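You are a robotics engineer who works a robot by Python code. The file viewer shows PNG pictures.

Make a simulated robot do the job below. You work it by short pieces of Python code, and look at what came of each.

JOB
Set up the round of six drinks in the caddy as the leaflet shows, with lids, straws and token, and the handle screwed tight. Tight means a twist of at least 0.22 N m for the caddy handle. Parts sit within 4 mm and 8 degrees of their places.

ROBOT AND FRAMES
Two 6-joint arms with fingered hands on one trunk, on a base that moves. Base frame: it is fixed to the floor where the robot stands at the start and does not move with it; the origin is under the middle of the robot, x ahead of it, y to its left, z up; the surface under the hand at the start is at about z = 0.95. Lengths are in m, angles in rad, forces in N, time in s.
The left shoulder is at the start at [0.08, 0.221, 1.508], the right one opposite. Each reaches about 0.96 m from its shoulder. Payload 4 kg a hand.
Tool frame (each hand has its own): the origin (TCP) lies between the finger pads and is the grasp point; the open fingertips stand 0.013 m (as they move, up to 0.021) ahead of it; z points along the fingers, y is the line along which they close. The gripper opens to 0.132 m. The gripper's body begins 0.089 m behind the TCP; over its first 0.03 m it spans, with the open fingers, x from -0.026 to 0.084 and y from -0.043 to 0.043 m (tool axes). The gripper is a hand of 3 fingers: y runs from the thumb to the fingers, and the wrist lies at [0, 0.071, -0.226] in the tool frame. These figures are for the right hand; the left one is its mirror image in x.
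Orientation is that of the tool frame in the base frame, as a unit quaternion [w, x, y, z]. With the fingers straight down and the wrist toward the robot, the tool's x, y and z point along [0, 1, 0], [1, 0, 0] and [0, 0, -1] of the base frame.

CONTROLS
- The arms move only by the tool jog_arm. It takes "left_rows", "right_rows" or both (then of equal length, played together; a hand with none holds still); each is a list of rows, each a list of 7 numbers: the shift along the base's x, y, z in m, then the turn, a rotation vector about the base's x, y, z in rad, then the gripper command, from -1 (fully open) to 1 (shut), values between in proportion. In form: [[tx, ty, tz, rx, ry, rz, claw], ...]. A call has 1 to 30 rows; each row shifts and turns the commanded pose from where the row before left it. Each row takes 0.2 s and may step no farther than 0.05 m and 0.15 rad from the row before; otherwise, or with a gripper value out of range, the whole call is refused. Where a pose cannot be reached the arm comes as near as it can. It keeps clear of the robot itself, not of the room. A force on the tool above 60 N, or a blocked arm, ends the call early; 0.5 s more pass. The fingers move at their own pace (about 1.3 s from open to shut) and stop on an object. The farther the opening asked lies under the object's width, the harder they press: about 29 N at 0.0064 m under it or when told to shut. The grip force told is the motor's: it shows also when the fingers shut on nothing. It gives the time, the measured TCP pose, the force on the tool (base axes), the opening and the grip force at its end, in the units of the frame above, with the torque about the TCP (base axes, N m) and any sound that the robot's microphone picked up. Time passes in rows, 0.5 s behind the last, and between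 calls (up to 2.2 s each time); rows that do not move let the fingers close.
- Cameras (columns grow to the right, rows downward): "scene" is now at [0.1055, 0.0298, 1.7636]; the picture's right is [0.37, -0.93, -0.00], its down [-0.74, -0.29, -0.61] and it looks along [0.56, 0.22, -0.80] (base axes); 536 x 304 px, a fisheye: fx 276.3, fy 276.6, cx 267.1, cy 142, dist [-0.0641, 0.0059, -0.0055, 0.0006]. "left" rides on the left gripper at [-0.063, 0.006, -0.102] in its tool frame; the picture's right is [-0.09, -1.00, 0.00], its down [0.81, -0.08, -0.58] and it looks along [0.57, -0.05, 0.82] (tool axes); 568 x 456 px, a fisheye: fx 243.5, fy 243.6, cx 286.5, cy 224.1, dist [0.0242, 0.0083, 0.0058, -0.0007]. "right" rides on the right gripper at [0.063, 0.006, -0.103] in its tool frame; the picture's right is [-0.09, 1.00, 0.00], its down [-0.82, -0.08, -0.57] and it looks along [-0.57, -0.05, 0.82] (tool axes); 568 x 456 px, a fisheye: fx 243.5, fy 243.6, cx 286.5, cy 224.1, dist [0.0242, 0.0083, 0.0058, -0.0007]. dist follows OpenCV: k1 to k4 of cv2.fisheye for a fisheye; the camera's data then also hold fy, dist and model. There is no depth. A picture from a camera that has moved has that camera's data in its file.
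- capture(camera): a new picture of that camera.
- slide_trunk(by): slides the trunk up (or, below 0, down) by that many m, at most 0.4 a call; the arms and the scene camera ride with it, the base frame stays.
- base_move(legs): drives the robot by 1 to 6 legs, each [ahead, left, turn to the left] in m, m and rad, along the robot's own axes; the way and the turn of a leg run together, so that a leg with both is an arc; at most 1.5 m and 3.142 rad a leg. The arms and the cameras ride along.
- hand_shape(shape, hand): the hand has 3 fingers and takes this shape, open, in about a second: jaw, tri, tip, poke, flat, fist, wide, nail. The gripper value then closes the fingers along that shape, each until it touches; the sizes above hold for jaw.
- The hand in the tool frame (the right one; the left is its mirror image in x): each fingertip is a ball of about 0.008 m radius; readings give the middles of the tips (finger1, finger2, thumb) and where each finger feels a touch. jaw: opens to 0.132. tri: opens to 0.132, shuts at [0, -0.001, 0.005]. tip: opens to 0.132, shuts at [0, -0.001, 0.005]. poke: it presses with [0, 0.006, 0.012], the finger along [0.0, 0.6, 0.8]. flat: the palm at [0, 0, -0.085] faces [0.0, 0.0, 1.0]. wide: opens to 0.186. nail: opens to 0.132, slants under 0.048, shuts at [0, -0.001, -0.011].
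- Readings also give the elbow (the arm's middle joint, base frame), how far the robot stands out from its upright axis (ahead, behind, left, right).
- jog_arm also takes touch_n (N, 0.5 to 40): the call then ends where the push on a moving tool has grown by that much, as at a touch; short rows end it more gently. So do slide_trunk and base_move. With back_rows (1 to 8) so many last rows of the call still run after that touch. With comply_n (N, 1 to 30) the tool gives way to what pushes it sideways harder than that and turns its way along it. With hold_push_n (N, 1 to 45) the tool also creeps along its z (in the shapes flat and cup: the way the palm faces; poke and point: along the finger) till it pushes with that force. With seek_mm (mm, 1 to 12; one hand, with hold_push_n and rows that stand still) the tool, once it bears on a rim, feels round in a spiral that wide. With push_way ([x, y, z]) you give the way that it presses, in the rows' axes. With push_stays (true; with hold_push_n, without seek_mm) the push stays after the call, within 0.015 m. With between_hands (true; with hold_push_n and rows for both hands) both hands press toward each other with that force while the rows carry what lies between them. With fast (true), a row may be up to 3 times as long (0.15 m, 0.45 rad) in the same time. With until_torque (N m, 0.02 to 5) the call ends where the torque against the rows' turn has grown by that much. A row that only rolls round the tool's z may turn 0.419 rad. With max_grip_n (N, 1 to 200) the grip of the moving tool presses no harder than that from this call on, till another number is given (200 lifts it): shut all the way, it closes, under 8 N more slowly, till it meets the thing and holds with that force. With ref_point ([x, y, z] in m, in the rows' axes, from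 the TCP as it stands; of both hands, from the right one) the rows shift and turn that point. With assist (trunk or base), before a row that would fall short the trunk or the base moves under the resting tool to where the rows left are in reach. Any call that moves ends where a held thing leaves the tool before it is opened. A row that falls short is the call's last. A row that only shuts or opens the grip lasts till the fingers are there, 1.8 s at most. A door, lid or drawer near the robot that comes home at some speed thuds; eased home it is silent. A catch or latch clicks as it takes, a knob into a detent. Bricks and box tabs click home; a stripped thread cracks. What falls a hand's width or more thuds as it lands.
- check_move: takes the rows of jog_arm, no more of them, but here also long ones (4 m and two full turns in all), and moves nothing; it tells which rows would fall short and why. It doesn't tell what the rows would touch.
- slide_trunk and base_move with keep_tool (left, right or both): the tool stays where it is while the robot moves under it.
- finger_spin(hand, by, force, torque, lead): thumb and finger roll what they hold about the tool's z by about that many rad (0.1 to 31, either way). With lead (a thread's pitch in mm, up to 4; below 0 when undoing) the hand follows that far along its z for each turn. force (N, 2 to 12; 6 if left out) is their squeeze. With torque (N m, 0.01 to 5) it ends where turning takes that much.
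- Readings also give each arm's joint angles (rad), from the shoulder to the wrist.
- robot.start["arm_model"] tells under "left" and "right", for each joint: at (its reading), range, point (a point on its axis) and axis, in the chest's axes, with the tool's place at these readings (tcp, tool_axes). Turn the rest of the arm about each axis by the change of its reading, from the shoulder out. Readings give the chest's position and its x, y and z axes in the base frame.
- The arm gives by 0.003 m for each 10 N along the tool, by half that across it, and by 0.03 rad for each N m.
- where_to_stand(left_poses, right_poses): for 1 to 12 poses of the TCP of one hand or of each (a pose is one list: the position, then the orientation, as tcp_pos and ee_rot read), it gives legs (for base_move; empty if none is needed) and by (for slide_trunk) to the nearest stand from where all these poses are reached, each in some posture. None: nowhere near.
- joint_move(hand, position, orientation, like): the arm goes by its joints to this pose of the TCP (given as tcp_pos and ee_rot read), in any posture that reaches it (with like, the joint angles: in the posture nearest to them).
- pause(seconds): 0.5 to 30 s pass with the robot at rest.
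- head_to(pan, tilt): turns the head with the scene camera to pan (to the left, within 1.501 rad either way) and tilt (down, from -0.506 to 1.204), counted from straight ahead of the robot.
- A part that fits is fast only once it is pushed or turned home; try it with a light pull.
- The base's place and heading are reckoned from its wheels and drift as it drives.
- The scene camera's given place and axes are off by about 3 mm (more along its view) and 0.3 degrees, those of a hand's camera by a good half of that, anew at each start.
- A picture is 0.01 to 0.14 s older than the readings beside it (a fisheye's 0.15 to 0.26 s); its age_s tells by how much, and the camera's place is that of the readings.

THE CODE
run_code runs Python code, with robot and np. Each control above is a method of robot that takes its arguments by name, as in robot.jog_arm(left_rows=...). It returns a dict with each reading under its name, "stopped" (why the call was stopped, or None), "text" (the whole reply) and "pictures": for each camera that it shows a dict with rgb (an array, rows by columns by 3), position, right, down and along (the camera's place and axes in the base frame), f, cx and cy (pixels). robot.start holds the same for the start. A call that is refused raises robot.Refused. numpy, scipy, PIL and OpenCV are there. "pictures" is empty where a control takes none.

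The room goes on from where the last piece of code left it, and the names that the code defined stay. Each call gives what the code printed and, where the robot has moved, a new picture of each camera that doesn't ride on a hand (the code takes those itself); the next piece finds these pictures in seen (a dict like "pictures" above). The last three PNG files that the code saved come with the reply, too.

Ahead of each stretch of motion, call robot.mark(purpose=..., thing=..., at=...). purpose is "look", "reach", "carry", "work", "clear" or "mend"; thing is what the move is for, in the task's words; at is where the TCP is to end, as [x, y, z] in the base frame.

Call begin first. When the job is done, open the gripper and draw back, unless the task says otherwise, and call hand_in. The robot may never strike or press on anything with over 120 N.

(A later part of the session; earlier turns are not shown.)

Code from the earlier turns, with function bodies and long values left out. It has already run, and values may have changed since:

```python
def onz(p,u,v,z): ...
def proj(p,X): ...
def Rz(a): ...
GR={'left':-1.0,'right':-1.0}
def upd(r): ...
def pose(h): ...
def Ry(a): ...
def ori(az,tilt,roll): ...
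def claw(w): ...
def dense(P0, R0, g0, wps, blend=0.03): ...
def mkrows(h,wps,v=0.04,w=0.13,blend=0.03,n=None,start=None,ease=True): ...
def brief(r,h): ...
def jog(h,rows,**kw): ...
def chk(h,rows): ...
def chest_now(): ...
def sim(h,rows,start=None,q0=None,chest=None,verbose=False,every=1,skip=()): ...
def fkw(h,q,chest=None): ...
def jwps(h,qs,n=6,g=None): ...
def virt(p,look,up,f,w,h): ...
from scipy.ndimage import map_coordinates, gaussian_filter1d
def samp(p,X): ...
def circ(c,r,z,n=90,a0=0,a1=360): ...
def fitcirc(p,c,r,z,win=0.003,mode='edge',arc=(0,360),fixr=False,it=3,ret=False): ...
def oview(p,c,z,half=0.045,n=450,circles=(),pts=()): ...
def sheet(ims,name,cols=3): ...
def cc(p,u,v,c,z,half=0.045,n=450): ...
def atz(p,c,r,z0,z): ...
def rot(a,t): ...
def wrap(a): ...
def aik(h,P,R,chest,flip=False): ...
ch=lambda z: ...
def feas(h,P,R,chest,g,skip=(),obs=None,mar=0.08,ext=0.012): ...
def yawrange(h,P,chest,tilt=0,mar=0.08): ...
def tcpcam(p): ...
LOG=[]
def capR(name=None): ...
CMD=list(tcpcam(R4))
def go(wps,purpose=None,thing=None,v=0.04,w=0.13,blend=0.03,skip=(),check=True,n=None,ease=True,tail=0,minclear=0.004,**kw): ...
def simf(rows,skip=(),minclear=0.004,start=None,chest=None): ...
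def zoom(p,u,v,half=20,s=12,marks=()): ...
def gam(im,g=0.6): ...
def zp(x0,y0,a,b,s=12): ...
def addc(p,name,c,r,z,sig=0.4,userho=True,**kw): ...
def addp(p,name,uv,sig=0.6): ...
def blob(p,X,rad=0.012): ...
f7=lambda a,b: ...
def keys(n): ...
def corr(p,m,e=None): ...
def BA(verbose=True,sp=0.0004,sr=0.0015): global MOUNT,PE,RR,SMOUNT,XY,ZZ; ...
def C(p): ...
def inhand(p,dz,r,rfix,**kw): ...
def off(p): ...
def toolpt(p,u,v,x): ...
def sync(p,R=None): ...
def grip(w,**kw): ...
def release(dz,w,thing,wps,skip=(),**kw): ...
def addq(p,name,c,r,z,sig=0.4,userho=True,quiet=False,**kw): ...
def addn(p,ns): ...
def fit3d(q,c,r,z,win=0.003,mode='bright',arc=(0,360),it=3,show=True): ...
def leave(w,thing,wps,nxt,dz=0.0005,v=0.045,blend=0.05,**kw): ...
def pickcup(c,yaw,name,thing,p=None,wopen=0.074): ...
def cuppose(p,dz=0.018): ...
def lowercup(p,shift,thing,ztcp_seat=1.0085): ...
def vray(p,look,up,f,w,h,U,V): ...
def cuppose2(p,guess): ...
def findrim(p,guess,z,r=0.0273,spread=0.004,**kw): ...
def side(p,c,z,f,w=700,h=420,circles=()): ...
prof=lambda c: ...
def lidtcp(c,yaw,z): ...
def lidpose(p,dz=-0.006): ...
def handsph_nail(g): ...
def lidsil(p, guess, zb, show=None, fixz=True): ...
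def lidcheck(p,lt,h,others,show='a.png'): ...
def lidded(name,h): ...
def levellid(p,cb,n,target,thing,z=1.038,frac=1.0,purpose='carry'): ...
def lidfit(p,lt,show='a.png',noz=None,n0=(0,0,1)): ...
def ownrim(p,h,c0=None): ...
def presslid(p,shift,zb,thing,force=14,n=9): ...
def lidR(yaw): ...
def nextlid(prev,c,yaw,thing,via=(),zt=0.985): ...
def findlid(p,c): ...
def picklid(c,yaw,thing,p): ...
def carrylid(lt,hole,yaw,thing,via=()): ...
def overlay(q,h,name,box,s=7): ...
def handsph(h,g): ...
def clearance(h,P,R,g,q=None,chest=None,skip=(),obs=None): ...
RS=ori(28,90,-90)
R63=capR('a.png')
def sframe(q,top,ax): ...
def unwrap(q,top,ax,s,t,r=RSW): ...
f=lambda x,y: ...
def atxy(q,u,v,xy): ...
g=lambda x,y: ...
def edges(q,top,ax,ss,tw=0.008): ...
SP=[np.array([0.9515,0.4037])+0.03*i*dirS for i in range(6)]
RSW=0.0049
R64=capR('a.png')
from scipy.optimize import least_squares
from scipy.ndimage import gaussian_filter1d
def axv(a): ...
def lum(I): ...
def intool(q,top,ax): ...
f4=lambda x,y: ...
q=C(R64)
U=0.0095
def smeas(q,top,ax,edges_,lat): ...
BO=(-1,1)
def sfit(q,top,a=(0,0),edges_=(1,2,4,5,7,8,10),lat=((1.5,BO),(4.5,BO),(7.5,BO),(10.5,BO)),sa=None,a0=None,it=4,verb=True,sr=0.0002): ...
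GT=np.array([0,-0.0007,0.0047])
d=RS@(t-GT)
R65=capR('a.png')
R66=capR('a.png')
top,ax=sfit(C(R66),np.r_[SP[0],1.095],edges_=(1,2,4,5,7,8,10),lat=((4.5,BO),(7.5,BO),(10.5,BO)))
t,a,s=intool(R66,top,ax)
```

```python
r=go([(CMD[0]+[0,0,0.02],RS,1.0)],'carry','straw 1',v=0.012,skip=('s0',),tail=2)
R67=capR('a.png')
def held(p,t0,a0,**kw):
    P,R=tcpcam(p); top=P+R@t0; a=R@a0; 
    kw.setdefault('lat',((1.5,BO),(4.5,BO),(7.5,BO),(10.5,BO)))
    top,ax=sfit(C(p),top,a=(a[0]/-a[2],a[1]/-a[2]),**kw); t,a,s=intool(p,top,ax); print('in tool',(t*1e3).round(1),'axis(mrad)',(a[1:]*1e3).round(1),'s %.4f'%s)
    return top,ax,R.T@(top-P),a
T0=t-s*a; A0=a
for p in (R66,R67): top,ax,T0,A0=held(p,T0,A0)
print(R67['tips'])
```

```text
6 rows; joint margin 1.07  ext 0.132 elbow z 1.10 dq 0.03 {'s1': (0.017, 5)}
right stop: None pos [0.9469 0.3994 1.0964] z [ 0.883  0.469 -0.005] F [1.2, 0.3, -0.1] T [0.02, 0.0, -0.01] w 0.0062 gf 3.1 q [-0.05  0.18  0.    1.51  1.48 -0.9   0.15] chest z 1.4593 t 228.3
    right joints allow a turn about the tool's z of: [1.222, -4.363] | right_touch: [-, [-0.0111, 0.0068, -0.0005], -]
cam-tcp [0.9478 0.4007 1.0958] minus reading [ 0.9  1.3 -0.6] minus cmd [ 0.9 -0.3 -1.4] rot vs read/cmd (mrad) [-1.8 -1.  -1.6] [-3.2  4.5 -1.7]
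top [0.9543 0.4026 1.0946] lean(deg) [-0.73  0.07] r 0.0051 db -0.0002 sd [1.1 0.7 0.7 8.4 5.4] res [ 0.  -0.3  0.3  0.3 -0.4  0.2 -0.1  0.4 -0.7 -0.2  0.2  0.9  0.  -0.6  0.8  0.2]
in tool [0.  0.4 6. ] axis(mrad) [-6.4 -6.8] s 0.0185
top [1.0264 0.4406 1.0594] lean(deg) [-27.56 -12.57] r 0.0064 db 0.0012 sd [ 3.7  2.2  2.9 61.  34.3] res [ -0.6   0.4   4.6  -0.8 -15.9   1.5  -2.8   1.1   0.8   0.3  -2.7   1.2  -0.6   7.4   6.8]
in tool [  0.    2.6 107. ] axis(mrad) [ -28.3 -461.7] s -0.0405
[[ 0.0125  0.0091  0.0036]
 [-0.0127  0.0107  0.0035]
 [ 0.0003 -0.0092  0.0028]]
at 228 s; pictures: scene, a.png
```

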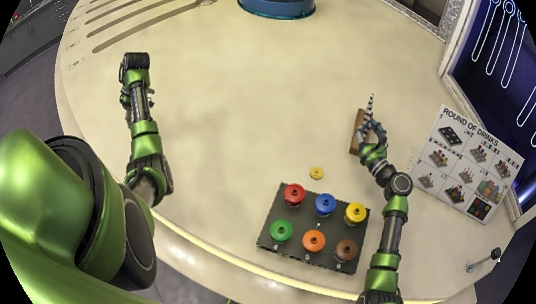

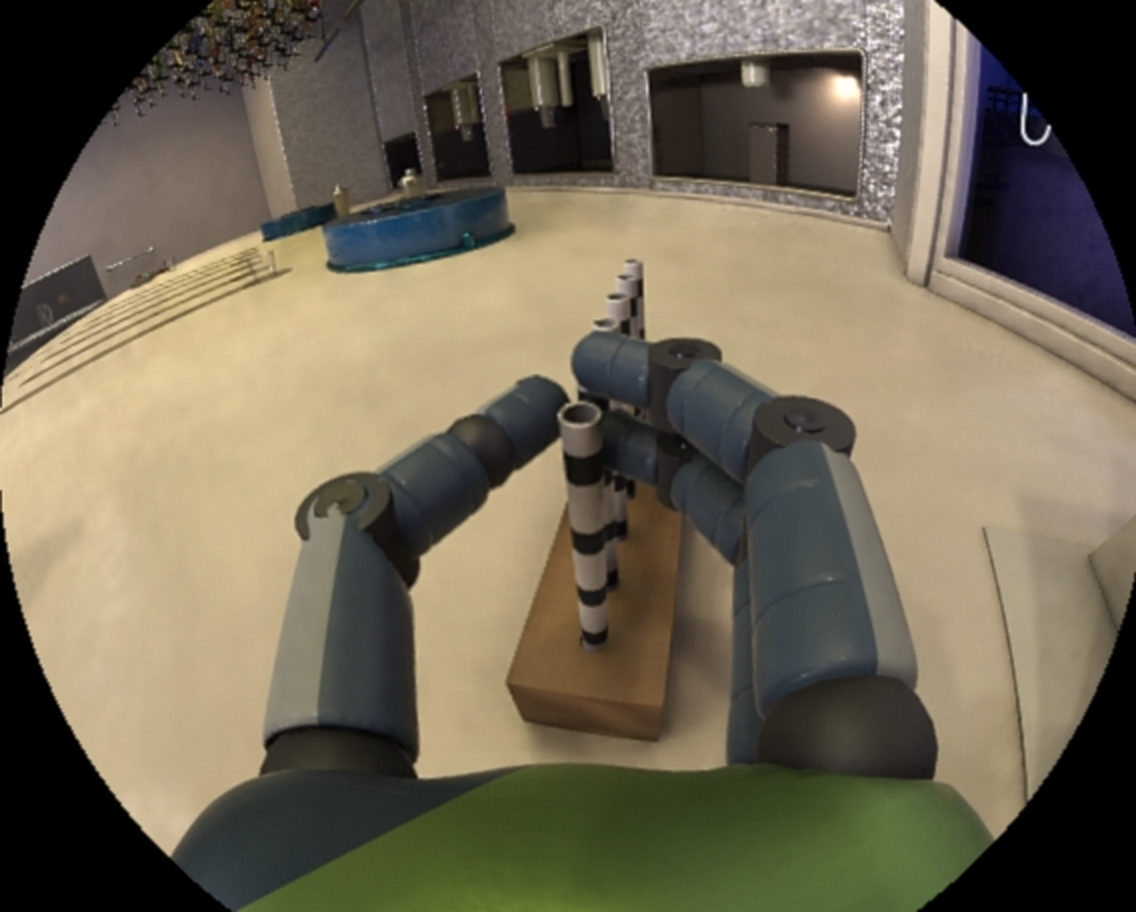

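```python
q=C(R67)
top,ax=sfit(q,np.r_[0.950,0.399,1.094]); print(intool(R67,top,ax))
A=[np.array([0.9195,0.4248,0.95]),np.array([0.9351,0.3669,0.95]),np.array([0.9195,0.4248,0.989]),np.array([0.9351,0.3669,0.989]),np.r_[0.952,0.4035,0.989]]
ims=[]
for p in (R64,R66,R67):
    q=C(p); uv=proj(q,np.array(A)); ims.append(zoom(p,*uv.mean(0),55,5,marks=uv))
sheet(ims,'a.png',3)
sheet([zoom(p,285,205,55,5) for p in (R65,R66,R67)],'b.png',3)
print(r['text'])
```

```text
top [0.9467 0.395  1.0989] lean(deg) [2.52 3.36] r 0.0063 db -0.0001 sd [ 1.7  1.   1.5 10.7  7.9] res [-0.1 -0.4  0.2  0.9  0.1  0.1 -0.7  6.2 -0.5 -1.3 -0.4  5.3 -0.3 -8.2 16.4  7.1  0.5]
(array([ 0.    ,  0.0044, -0.0034]), array([-0.9969, -0.0319,  0.0717]), np.float64(0.0030377870135804763))
clock: 228.3
left_tcp_pos: [0.5657, 1.093, 1.0715]
left_ee_rot: [-0.034, 0.596, 0.764, 0.245]
left_force: [0.3, -0.3, -0.3]
left_mean force: [-0.43, -0.03, 0.3]
left_torque: [0.03, 0.01, -0.02]
left_width: 0.1319
left_grasp_force: 0.0
left_shape: jaw
left_fingertips: [[-0.0122, 0.0737, 0.0047], [0.0116, 0.0741, 0.0051], [0.0003, -0.0753, 0.0044]]
left_joint angles: [0.716, 0.653, 0.0, 1.353, -0.531, -2.016, -0.824]
left_elbow: [0.3922, 0.7403, 1.1891]
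right_tcp_pos: [0.9469, 0.3994, 1.0964]
right_ee_rot: [-0.171, 0.688, 0.171, 0.684]
right_force: [1.2, 0.3, -0.1]
right_mean force: [0.37, 0.0, -0.03]
right_torque: [0.02, 0.0, -0.01]
right_width: 0.0062
right_grasp_force: 3.1
right_shape: jaw
right_fingertips: [[0.0125, 0.0091, 0.0036], [-0.0127, 0.0107, 0.0035], [0.0003, -0.0092, 0.0028]]
right_touch: [-, [-0.0111, 0.0068, -0.0005], -]
right_joint angles: [-0.047, 0.178, 0.0, 1.506, 1.478, -0.897, 0.148]
right_elbow: [0.4478, 0.1317, 1.0968]
right joints allow a turn about the tool's z of: [1.222, -4.363]
trunk travel left (down, up): [-0.713, 0.127]
robot x, y, heading: [0.2197, 0.2983, 0.251]
stands out: [0.75, 0.29, 0.707, 0.294]
chest position: [0.2217, 0.2977, 1.4593]
chest axes: [[0.9696, 0.2446, -0.0028], [-0.2447, 0.9696, -0.0012], [0.0024, 0.0018, 1.0]]
head pan, tilt: [0.377, 0.916]
at 228 s; pictures: a.png, b.png
```

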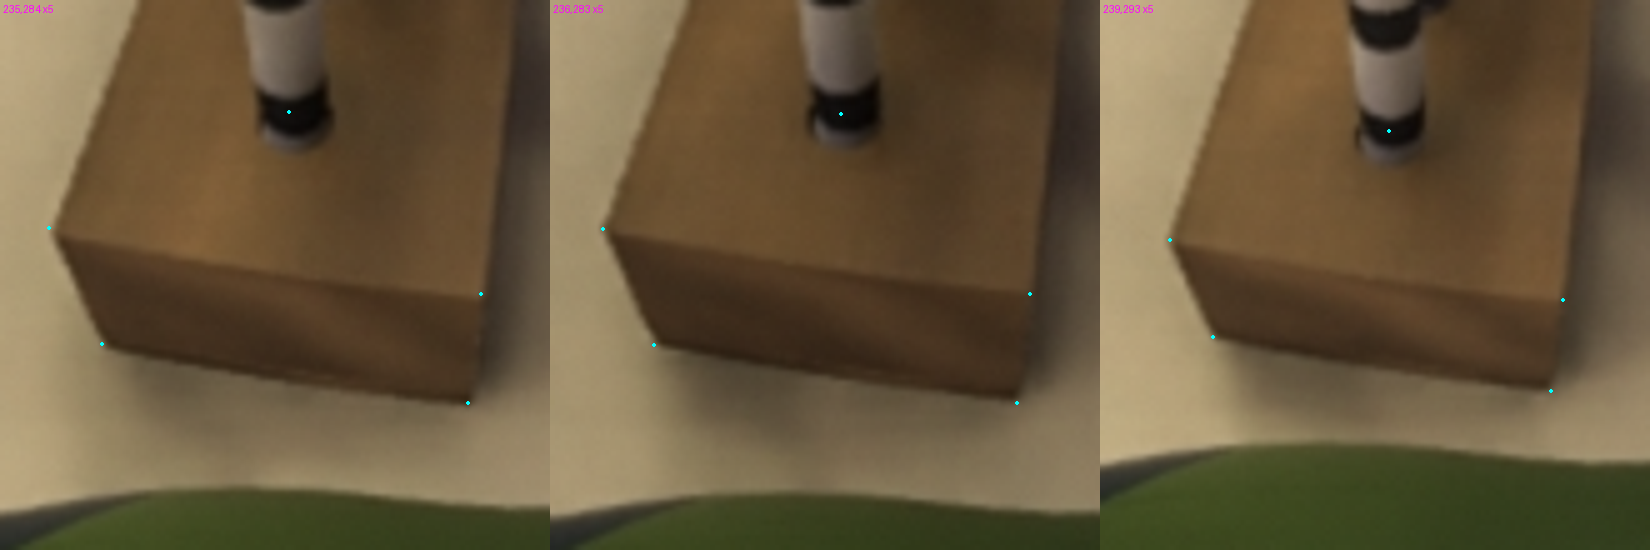

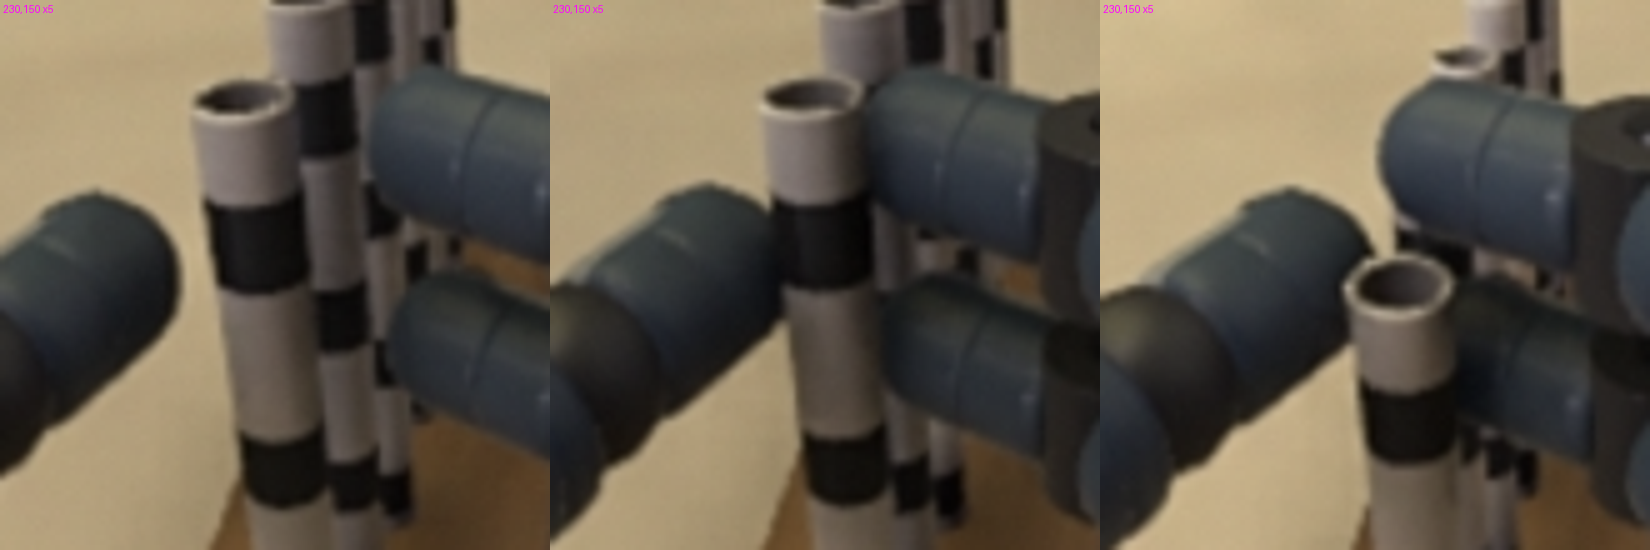

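```python
for i,p in enumerate(LOG):
    if i>30: print(i,(p['tips']*1e3).round(1).tolist())
ims=[zoom(p,285,215,110,4) for p in (LOG[54],LOG[56])]
sheet(ims,'a.png',2)
```

```text
31 [[12.2, 22.5, -11.4], [-12.0, 23.0, -10.7], [0.5, -23.7, -11.9]]
32 [[12.3, 17.3, -10.5], [-11.3, 19.6, -10.8], [-0.1, -9.3, -13.3]]
33 [[12.3, 17.3, -10.5], [-11.7, 17.9, -10.6], [-0.1, -9.3, -13.3]]
34 [[12.3, 17.3, -10.5], [-11.7, 17.9, -10.6], [-0.1, -9.3, -13.3]]
35 [[12.2, 15.8, -11.0], [-11.7, 17.9, -10.6], [0.3, -9.1, -11.7]]
36 [[12.2, 15.8, -11.0], [-11.5, 18.4, -11.1], [-0.2, -9.2, -12.8]]
37 [[12.0, 24.8, -9.6], [-12.8, 23.8, -9.9], [-0.1, -25.2, -11.2]]
38 [[12.0, 18.4, -10.9], [-11.6, 19.0, -11.3], [-0.3, -7.5, -12.6]]
39 [[12.3, 16.0, -11.0], [-12.3, 17.2, -11.7], [-0.3, -7.5, -12.6]]
40 [[12.3, 16.0, -11.0], [-12.3, 17.2, -11.7], [0.5, -7.5, -11.5]]
41 [[12.2, 17.7, -12.4], [-11.6, 18.8, -10.6], [-0.4, -5.6, -14.4]]
42 [[11.0, 22.1, -10.2], [-12.1, 22.6, -11.6], [-0.1, -25.1, -11.7]]
43 [[12.1, 15.6, -10.2], [-12.2, 18.8, -12.1], [-0.2, -8.5, -13.0]]
44 [[11.8, 13.0, -9.7], [-11.4, 18.0, -11.0], [-0.2, -8.5, -13.0]]
45 [[11.0, 15.4, -11.4], [-12.0, 19.3, -10.4], [0.1, -8.4, -14.1]]
46 [[11.9, 22.2, -11.3], [-12.4, 22.5, -12.1], [0.0, -24.4, -11.9]]
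47 [[11.4, 17.5, -11.0], [-11.8, 17.3, -11.1], [0.0, -10.0, -13.2]]
48 [[11.8, 15.9, -11.1], [-11.8, 17.3, -11.1], [0.2, -9.2, -13.0]]
49 [[12.4, 17.9, -10.9], [-11.6, 17.0, -11.7], [-0.1, -8.7, -13.5]]
50 [[12.3, 23.2, -10.7], [-12.7, 22.9, -10.0], [-0.4, -24.5, -11.3]]
51 [[11.4, 18.1, -10.8], [-12.0, 17.2, -11.1], [0.2, -9.0, -13.3]]
52 [[11.5, 17.8, -10.9], [-12.0, 17.2, -11.1], [0.2, -9.0, -13.3]]
53 [[12.0, 18.0, -11.2], [-11.8, 16.6, -10.5], [-0.5, -8.7, -14.6]]
54 [[12.5, 22.9, -11.1], [-12.9, 22.9, -11.0], [0.0, -25.1, -12.5]]
55 [[12.5, 22.9, -11.1], [-12.9, 22.9, -11.0], [0.0, -25.1, -12.5]]
56 [[12.3, 18.1, -10.5], [-11.9, 16.2, -11.1], [0.0, -10.1, -13.1]]
57 [[12.3, 18.1, -10.5], [-11.7, 14.8, -10.7], [0.0, -10.3, -11.3]]
58 [[12.1, 19.2, -11.8], [-11.7, 14.8, -10.7], [0.6, -9.2, -15.0]]
59 [[12.9, 21.3, 4.6], [-12.0, 22.2, 5.5], [0.2, -24.1, 4.5]]
60 [[12.9, 21.3, 4.6], [-12.0, 22.2, 5.5], [0.2, -24.1, 4.5]]
61 [[12.0, 16.7, 4.6], [-12.1, 18.7, 5.1], [0.2, -16.9, 4.3]]
62 [[11.8, 12.5, 5.5], [-11.8, 11.4, 5.5], [-0.3, -12.2, 3.3]]
63 [[12.5, 9.1, 3.6], [-12.7, 10.7, 3.5], [0.3, -9.2, 2.8]]
at 228 s; pictures: a.png
```

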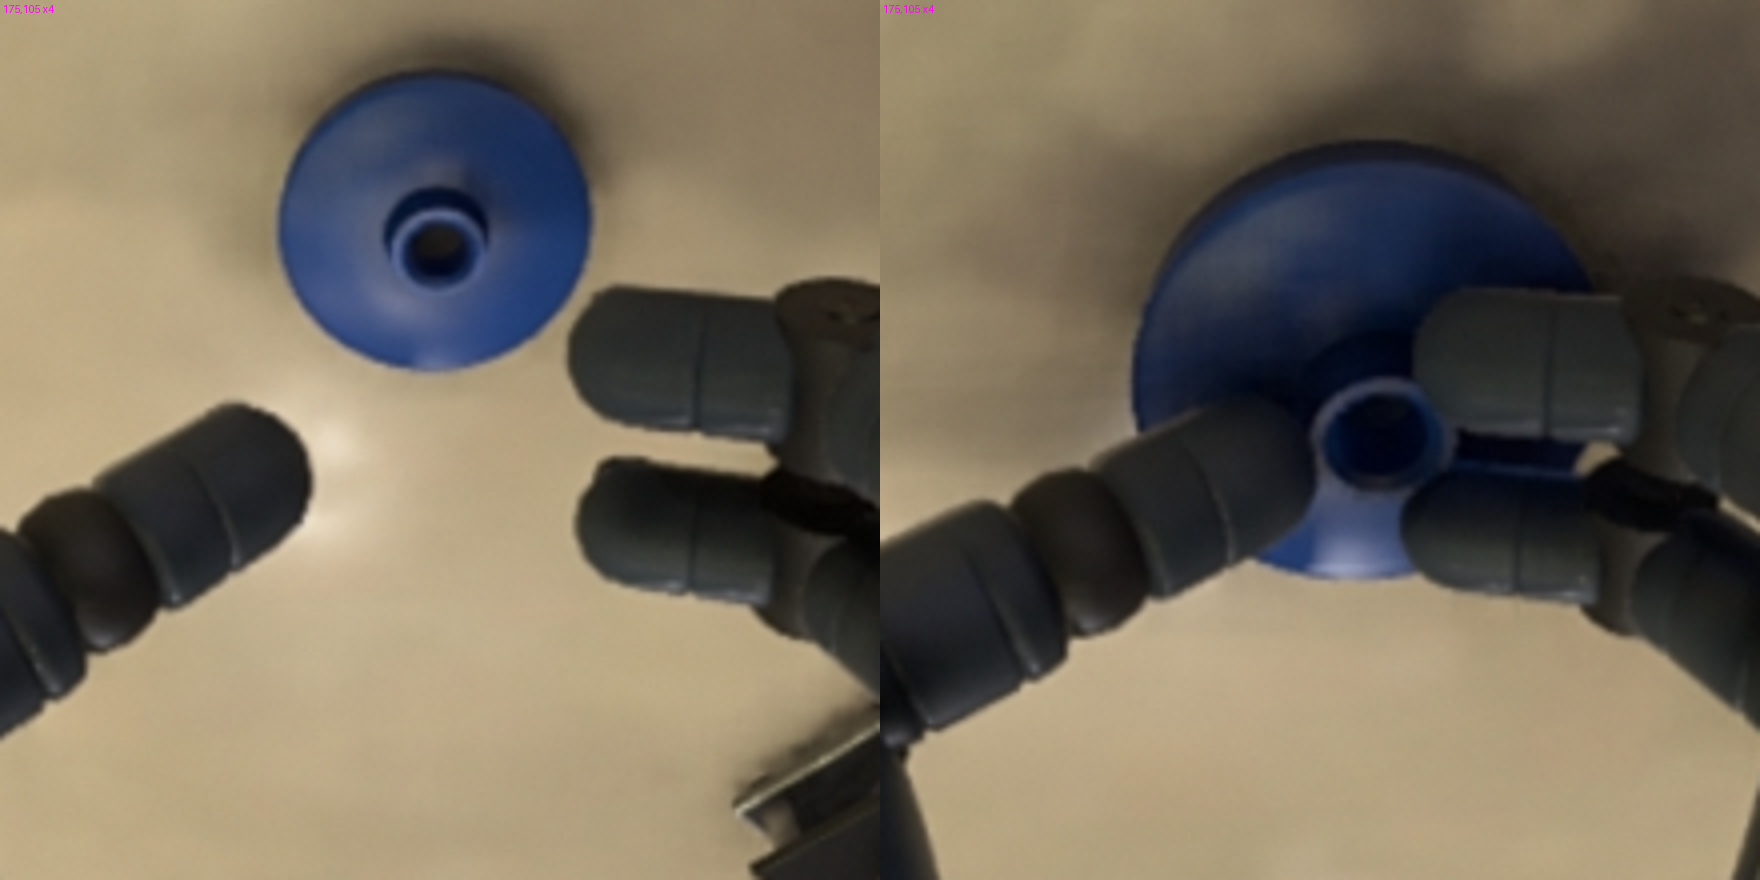

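```python
U=0.14/15
robot.mark(purpose='mend',thing='straw 1',at=[float(x) for x in CMD[0]])
r=upd(robot.hand_shape(shape='nail',hand='right')); GR['right']=-1; brief(r,'right')
R68=capR('a.png')
top,ax=sfit(C(R68),np.r_[0.947,0.397,1.095],a=(0.04,0.05)); print(intool(R68,top,ax))
```

```text
right stop: None pos [0.9468 0.3993 1.0965] z [ 0.883  0.469 -0.005] F [-0.8, -0.4, 0.6] T [0.01, -0.01, 0.02] w 0.1297 gf 0.0 q [-0.05  0.18  0.    1.51  1.48 -0.9   0.15] chest z 1.4593 t 229.2
cam-tcp [0.9477 0.4007 1.0959] minus reading [ 0.9  1.4 -0.6] minus cmd [ 0.9 -0.2 -1.3] rot vs read/cmd (mrad) [-1.4 -1.  -1.7] [-2.8  4.5 -1.8]
top [0.8907 0.361  1.156 ] lean(deg) [17.67 10.62] r 0.0033 db 0.0019 sd [ 0.9  0.4  0.5 11.5  5.8] res [  0.1   0.1  -1.2  -0.4  27.7   2.5  -4.1  -0.3   0.5   0.6 -14.4   0.3  16.6  -7.5  -8.   10.5]
(array([-0.    ,  0.0072, -0.0475]), array([-0.9392, -0.0187,  0.343 ]), np.float64(0.06368075724427436))
at 229 s; pictures: scene, a.png
```

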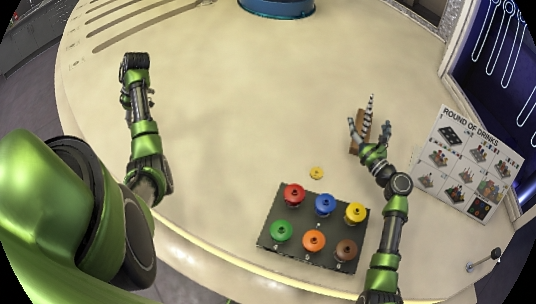

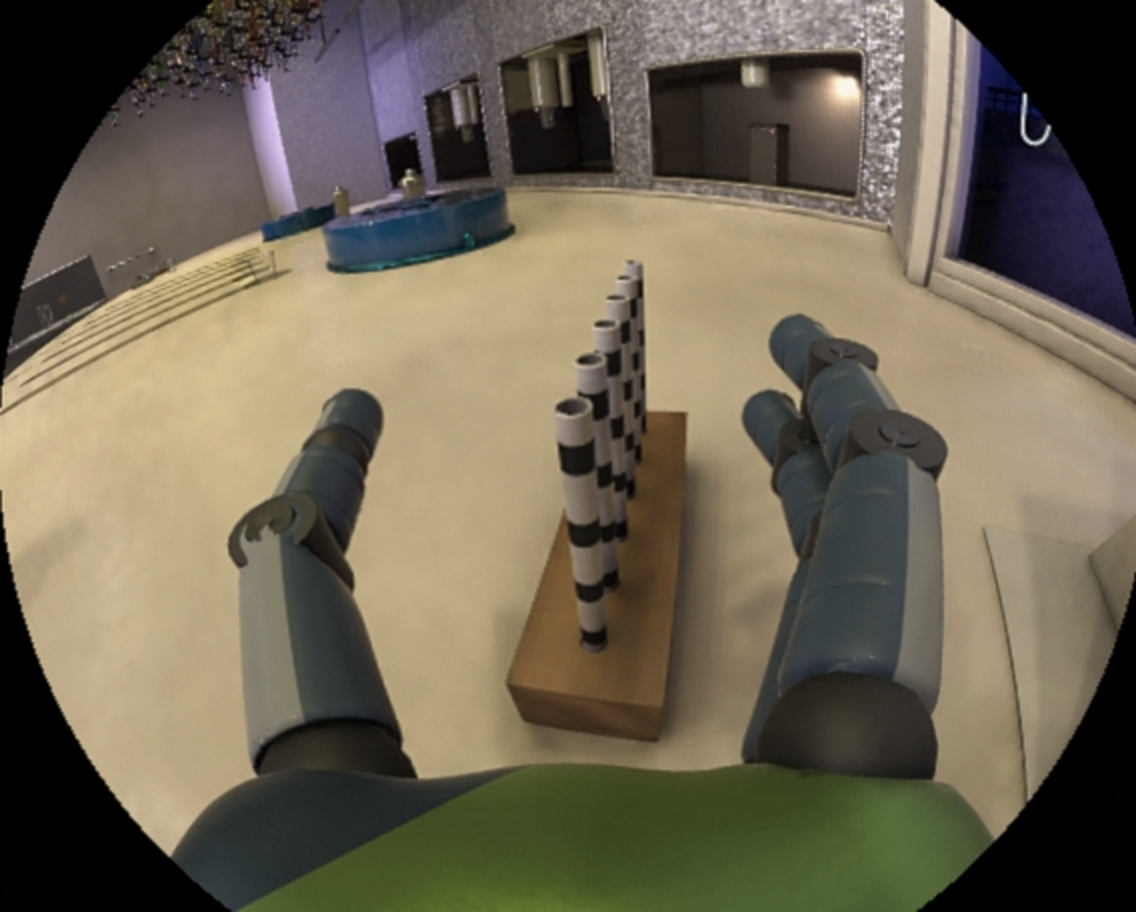

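```python
from scipy.optimize import minimize
def sscore(q,L,top,ax,nb):
    e1,e2=sframe(q,top,ax); s=(np.arange(nb*4)+0.5)*U/4; t=np.array([-0.004,-0.003,-0.0015,0,0.0015,0.003,0.004])
    d=np.sqrt(RSW**2-t**2); X=top+s[:,None,None]*ax+t[None,:,None]*e2+d[None,:,None]*e1; uv=proj(q,X)
    I=map_coordinates(L,[uv[...,1],uv[...,0]],order=1,mode='nearest'); blk=((s//U).astype(int)%3==1)
    return np.log(I[~blk]+10).mean()-np.log(I[blk]+10).mean()-0.3*np.log(I[blk]+10).std()
def sfind(q,top,a=(0,0),nb=11,rng=0.005,la=0.03):
    L=lum(q['rgb'].astype(np.float32)); e1,e2=sframe(q,np.array(top),axv(a)); best=(-9,)
    for dz in np.arange(-rng,rng+1e-6,0.001):
      for dt in np.arange(-rng,rng+1e-6,0.001):
        for de in (-0.003,0,0.003):
          for l in ((-la,0,la) if la else (0,)):
            tp=np.array(top)+[0,0,dz]+dt*e2+de*e1; aa=np.array(a)+l*e2[:2]; sc=sscore(q,L,tp,axv(aa),nb)
            if sc>best[0]: best=(sc,tp,aa)
    return best[1],best[2]
q=C(R68); tp,aa=sfind(q,np.r_[SP[0],1.095]); print(tp,aa)
top,ax=sfit(q,tp,aa,lat=((1.5,(1,)),(4.5,(1,)),(7.5,(1,)),(10.5,BO))); print(intool(R68,top,ax))
top,ax=sfit(q,tp,aa); print(intool(R68,top,ax))
for p in (R63,R64,R65,R66): 
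    top,ax=sfit(C(p),np.r_[SP[0],1.095]); print(intool(p,top,ax))
```

```text
[0.952  0.4029 1.096 ] [0. 0.]
top [0.9534 0.4026 1.0954] lean(deg) [-1.16  0.12] r 0.0051 db -0.0002 sd [ 1.5  1.   1.3 10.   7.2] res [  0.1  -0.2  -0.1   0.1   0.    0.4  -0.3   0.5 -14.1   0.6   0.4  -0.4   0.9   0.2]
(array([0.    , 0.001 , 0.0059]), array([-0.9999, -0.0116, -0.0116]), np.float64(-0.0004571585678308489))
top [0.9536 0.4029 1.0951] lean(deg) [-1.21 -0.03] r 0.0050 db -0.0002 sd [ 1.5  0.9  1.3 10.   6.3] res [  0.2  -0.2  -0.2   0.   -0.    0.4  -0.2  -0.2   0.9   0.  -14.2   0.5   0.7  -0.6   0.6   0.2]
(array([0.    , 0.0008, 0.0062]), array([-0.9999, -0.0098, -0.0137]), np.float64(-0.0006812322196533716))
top [0.9495 0.4024 1.0978] lean(deg) [0.12 0.31] r 0.0048 db -0.0002 sd [ 1.6  0.9  0.8 11.5  6.8] res [ 0.4 -0.5  0.2  0.1 -1.   0.8 -0.1 -0.6 -0.1  0.3  0.6  0.1  0.4 -0.1 -0.8 -0.4  0.1]
(array([0.    , 0.003 , 0.0333]), array([-1.    , -0.0024,  0.0073]), np.float64(0.023019979475891104))
top [0.9507 0.4018 1.0951] lean(deg) [-0.03 -0.04] r 0.0049 db -0.0002 sd [1.1 0.7 0.8 8.6 5.9] res [ 0.5 -0.6 -0.6  0.5 -0.1  0.4 -0.2 -0.4  0.2 -0.1  0.4 -0.   1.  -1.4  0.1  0.2]
(array([ 0.    , -0.0013,  0.0012]), array([-1.    ,  0.001 ,  0.0038]), np.float64(0.02026304271914511))
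top [0.951  0.4026 1.0956] lean(deg) [-0.06  0.06] r 0.0049 db -0.0002 sd [1.2 0.8 0.8 8.9 6.2] res [ 0.5 -0.5 -0.5  0.1 -0.   1.  -0.4 -0.3  0.3 -0.3  0.4 -0.1  1.4 -1.1  0.   0.1]
(array([ 0.    , -0.0009,  0.0033]), array([-1.    , -0.0008,  0.0036]), np.float64(0.019645682355182912))
top [0.9528 0.4017 1.0953] lean(deg) [-0.76  0.06] r 0.0050 db -0.0002 sd [1.1 0.7 0.7 8.3 5.3] res [ 0.  -0.3  0.2  0.2 -0.4  0.2 -0.1  0.4 -0.6 -0.3  0.3  0.9  0.1 -0.7  0.5  0.2]
(array([0.    , 0.0005, 0.0043]), array([-1.    , -0.0065, -0.0074]), np.float64(0.01920077489109573))
at 229 s; pictures: none, as the robot has not moved
```

```python
GT=np.array([0,-0.0005,-0.007]); ZS=1.076
tgt=np.r_[0.9528,0.4027,ZS]-RS@GT; d=tgt-tcpcam(R68)[0]; print(d)
r=go([(CMD[0]+d,RS,claw(0.02))],'mend','straw 1',n=6,skip=('s0',),tail=3,minclear=0.002)
R69=capR('a.png')
q=C(R69); tp,aa=sfind(q,np.r_[0.953,0.4027,1.095],a=(-0.015,0)); top,ax=sfit(q,tp,aa); print(intool(R69,top,ax),R69['tips'])
```

```text
[ 0.0115  0.0048 -0.0199]
9 rows; joint margin 1.09  ext 0.119 elbow z 1.10 dq 0.02 {'s1': (0.022, 8)}
right stop: None pos [0.9595 0.4068 1.076 ] z [ 0.883  0.469 -0.005] F [0.2, -0.6, 0.3] T [0.02, 0.03, -0.01] w 0.0216 gf 0.2 q [-0.05  0.22  0.    1.4   1.53 -0.89  0.06] chest z 1.4593 t 231.6
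    right joints allow a turn about the tool's z of: [1.222, -4.363]
cam-tcp [0.96   0.4062 1.0769] minus reading [ 0.5 -0.6  0.9] minus cmd [ 1.7  0.4 -0.4] rot vs read/cmd (mrad) [ 0.7 -1.3  0.3] [-0.7  4.2  0.2]
top [0.9509 0.4035 1.0959] lean(deg) [-0.09  0.07] r 0.0050 db -0.0002 sd [0.9 0.6 0.7 7.  5.3] res [ 0.1 -0.2 -0.1  0.1 -0.4  0.2  0.1 -0.5  0.5 -0.   0.1 -0.2  1.8 -1.3  0.5  0.2]
(array([ 0.    , -0.0019, -0.0093]), array([-1.    , -0.0005,  0.0032]), np.float64(0.019016475270159997)) [[ 0.0127  0.0187 -0.011 ]
 [-0.0122  0.0194 -0.0112]
 [-0.0001 -0.0171 -0.0112]]
at 232 s; pictures: scene, a.png
```

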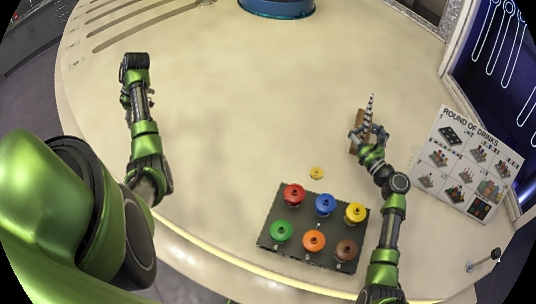

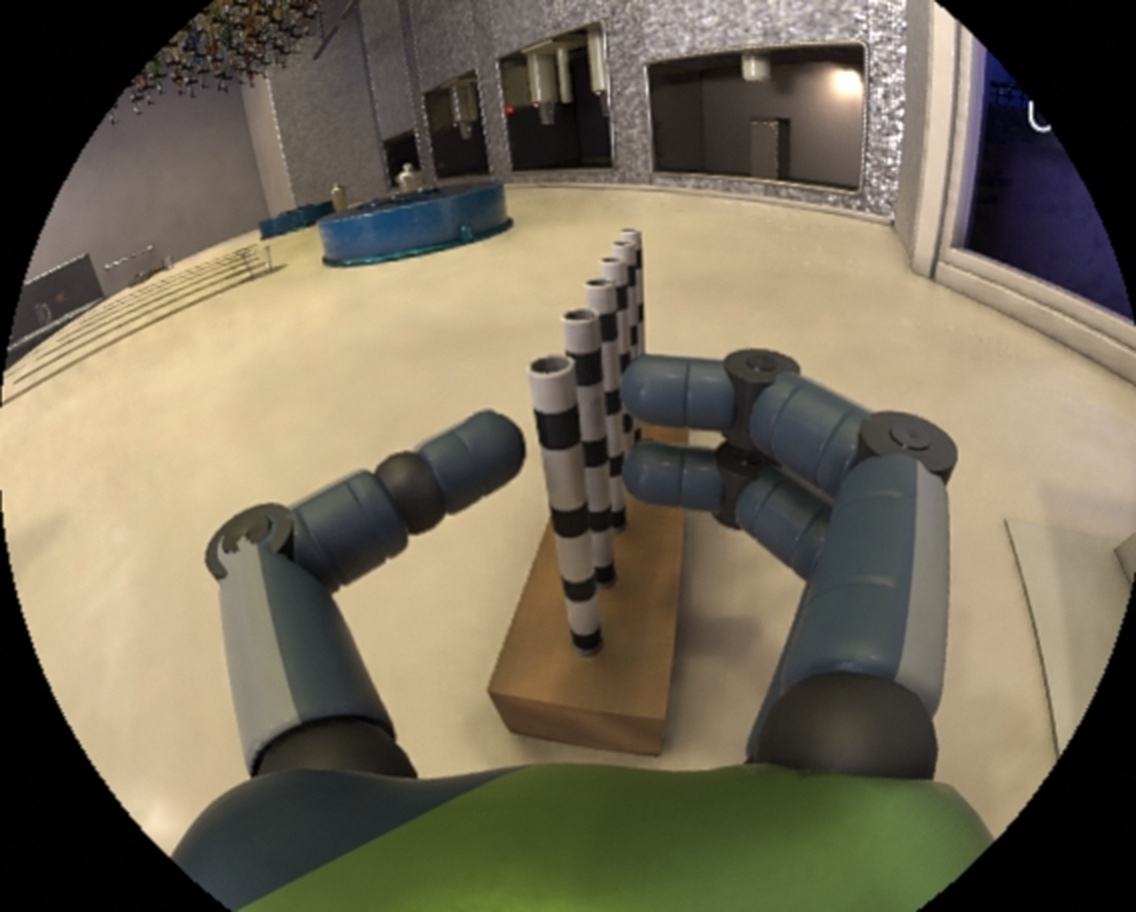

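```python
GT=np.array([0,0.0,-0.0068])
t,a,s=intool(R69,top,ax); d=RS@(t-GT); print(d)
r=go([(CMD[0]+d,RS,claw(0.02))],'mend','straw 1',n=1,skip=('s0',),tail=1,minclear=0.002)
r=grip(0.0,max_grip_n=3)
R70=capR('a.png')
q=C(R70); tp,aa=sfind(q,np.r_[0.951,0.4035,1.096]); top,ax=sfit(q,tp,aa); print(intool(R70,top,ax),R70['tips'])
```

```text
[-0.0031  0.0005  0.    ]
2 rows; joint margin 1.12  ext 0.122 elbow z 1.10 dq 0.00 {'s1': (0.023, 0)}
right stop: None pos [0.9553 0.4073 1.0756] z [ 0.883  0.469 -0.005] F [-0.2, 0.2, -0.1] T [0.0, 0.01, 0.0] w 0.0203 gf 0.0 q [-0.05  0.21  0.    1.41  1.53 -0.89  0.06] chest z 1.4593 t 232.2
    right joints allow a turn about the tool's z of: [1.222, -4.363]
right stop: None pos [0.9555 0.4074 1.076 ] z [ 0.883  0.469 -0.005] F [-0.3, -0.1, -0.2] T [0.01, 0.0, 0.02] w 0.0044 gf 2.7 q [-0.05  0.21  0.    1.41  1.53 -0.89  0.06] chest z 1.4593 t 233.5
    right joints allow a turn about the tool's z of: [1.222, -4.363] | right_touch: [-, [-0.0068, 0.0045, -0.0039], [-0.0002, -0.0038, -0.0068]]
cam-tcp [0.9577 0.4063 1.0773] minus reading [ 2.2 -1.1  1.3] minus cmd [ 2.5  0.  -0. ] rot vs read/cmd (mrad) [-0.9 -0.3 -0.7] [-2.3  5.2 -0.8]
top [0.9534 0.4041 1.096 ] lean(deg) [-0.82 -0.73] r 0.0049 db -0.0002 sd [1.  0.7 0.8 8.1 6.6] res [ 0.4 -0.3 -0.  -0.  -0.8  0.9  0.  -7.   3.4  0.5 -0.5  0.1  1.3 -1.8 -0.2  0.1]
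(array([ 0.    ,  0.    , -0.0052]), array([-0.9999,  0.0049, -0.0129]), np.float64(0.018619674633165693)) [[ 0.0118  0.0092 -0.0104]
 [-0.0126  0.0099 -0.0106]
 [ 0.0004 -0.0082 -0.013 ]]
at 234 s; pictures: scene, a.png
```

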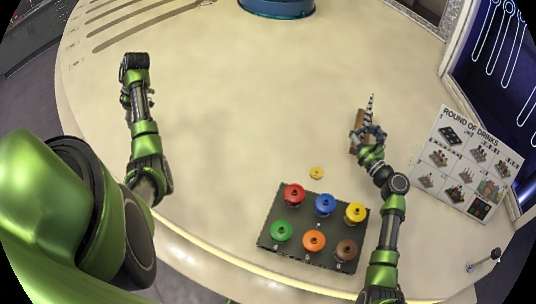

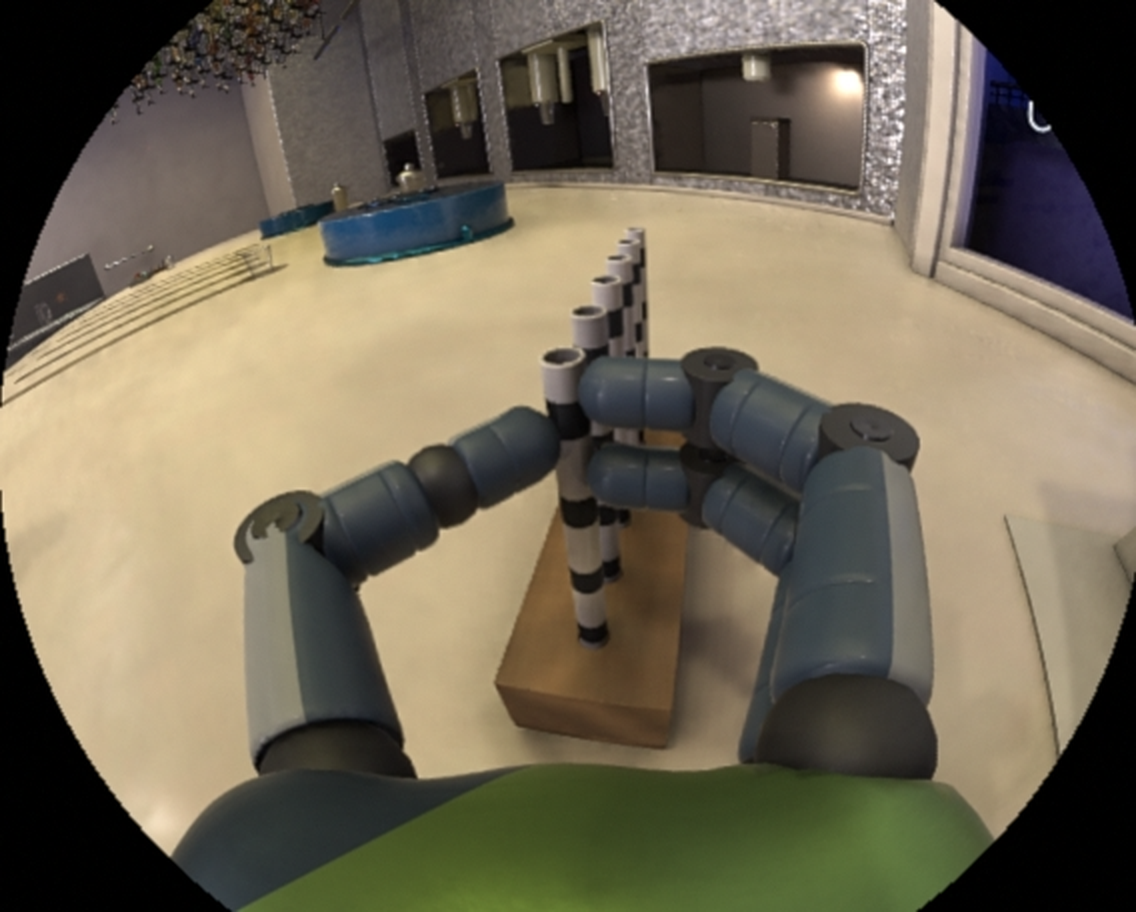

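```python
t,a,s=intool(R70,top,ax); T0=t-s*a; A0=a
r=go([(CMD[0]+[0,0,0.018],RS,1.0)],'carry','straw 1',v=0.008,skip=('s0',),tail=2)
R71=capR('a.png')
top,ax,T1,A1=held(R71,T0,A0,lat=((4.5,BO),(7.5,BO),(10.5,BO))); print(R71['tips'])
sheet([zoom(p,285,225,60,7) for p in (R70,R71)],'b.png',2)
```

```text
6 rows; joint margin 1.12  ext 0.124 elbow z 1.10 dq 0.02 {'s1': (0.022, 5)}
right stop: None pos [0.9552 0.4075 1.0953] z [ 0.883  0.469 -0.005] F [0.0, -0.4, -1.3] T [0.01, -0.01, -0.01] w 0.0043 gf 3.5 q [-0.05  0.21  0.    1.47  1.49 -0.89  0.13] chest z 1.4593 t 234.8
    right joints allow a turn about the tool's z of: [1.222, -4.363] | right_touch: [-, -, [0.001, -0.0034, -0.0062]]
cam-tcp [0.9568 0.4062 1.0943] minus reading [ 1.6 -1.3 -1. ] minus cmd [ 1.6 -0.1 -1. ] rot vs read/cmd (mrad) [-1.6  0.1  0.9] [-3.   5.6  0.8]
top [1.0119 0.4496 1.0596] lean(deg) [-145.95 -120.66] r 0.0044 db 0.0006 sd [  2.1   1.5   1.1 307.  246.5] res [ -0.2   0.7  -0.2  -0.2   0.7   0.6 -10.3  -6.9   2.3  -2.7   4. ]
in tool [  0.  -34.6 177.8] axis(mrad) [ 191.4 -936. ] s -0.1160
[[ 0.0118  0.0092 -0.0104]
 [-0.0118  0.0096 -0.012 ]
 [ 0.0004 -0.0082 -0.013 ]]
at 235 s; pictures: scene, a.png, b.png
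```

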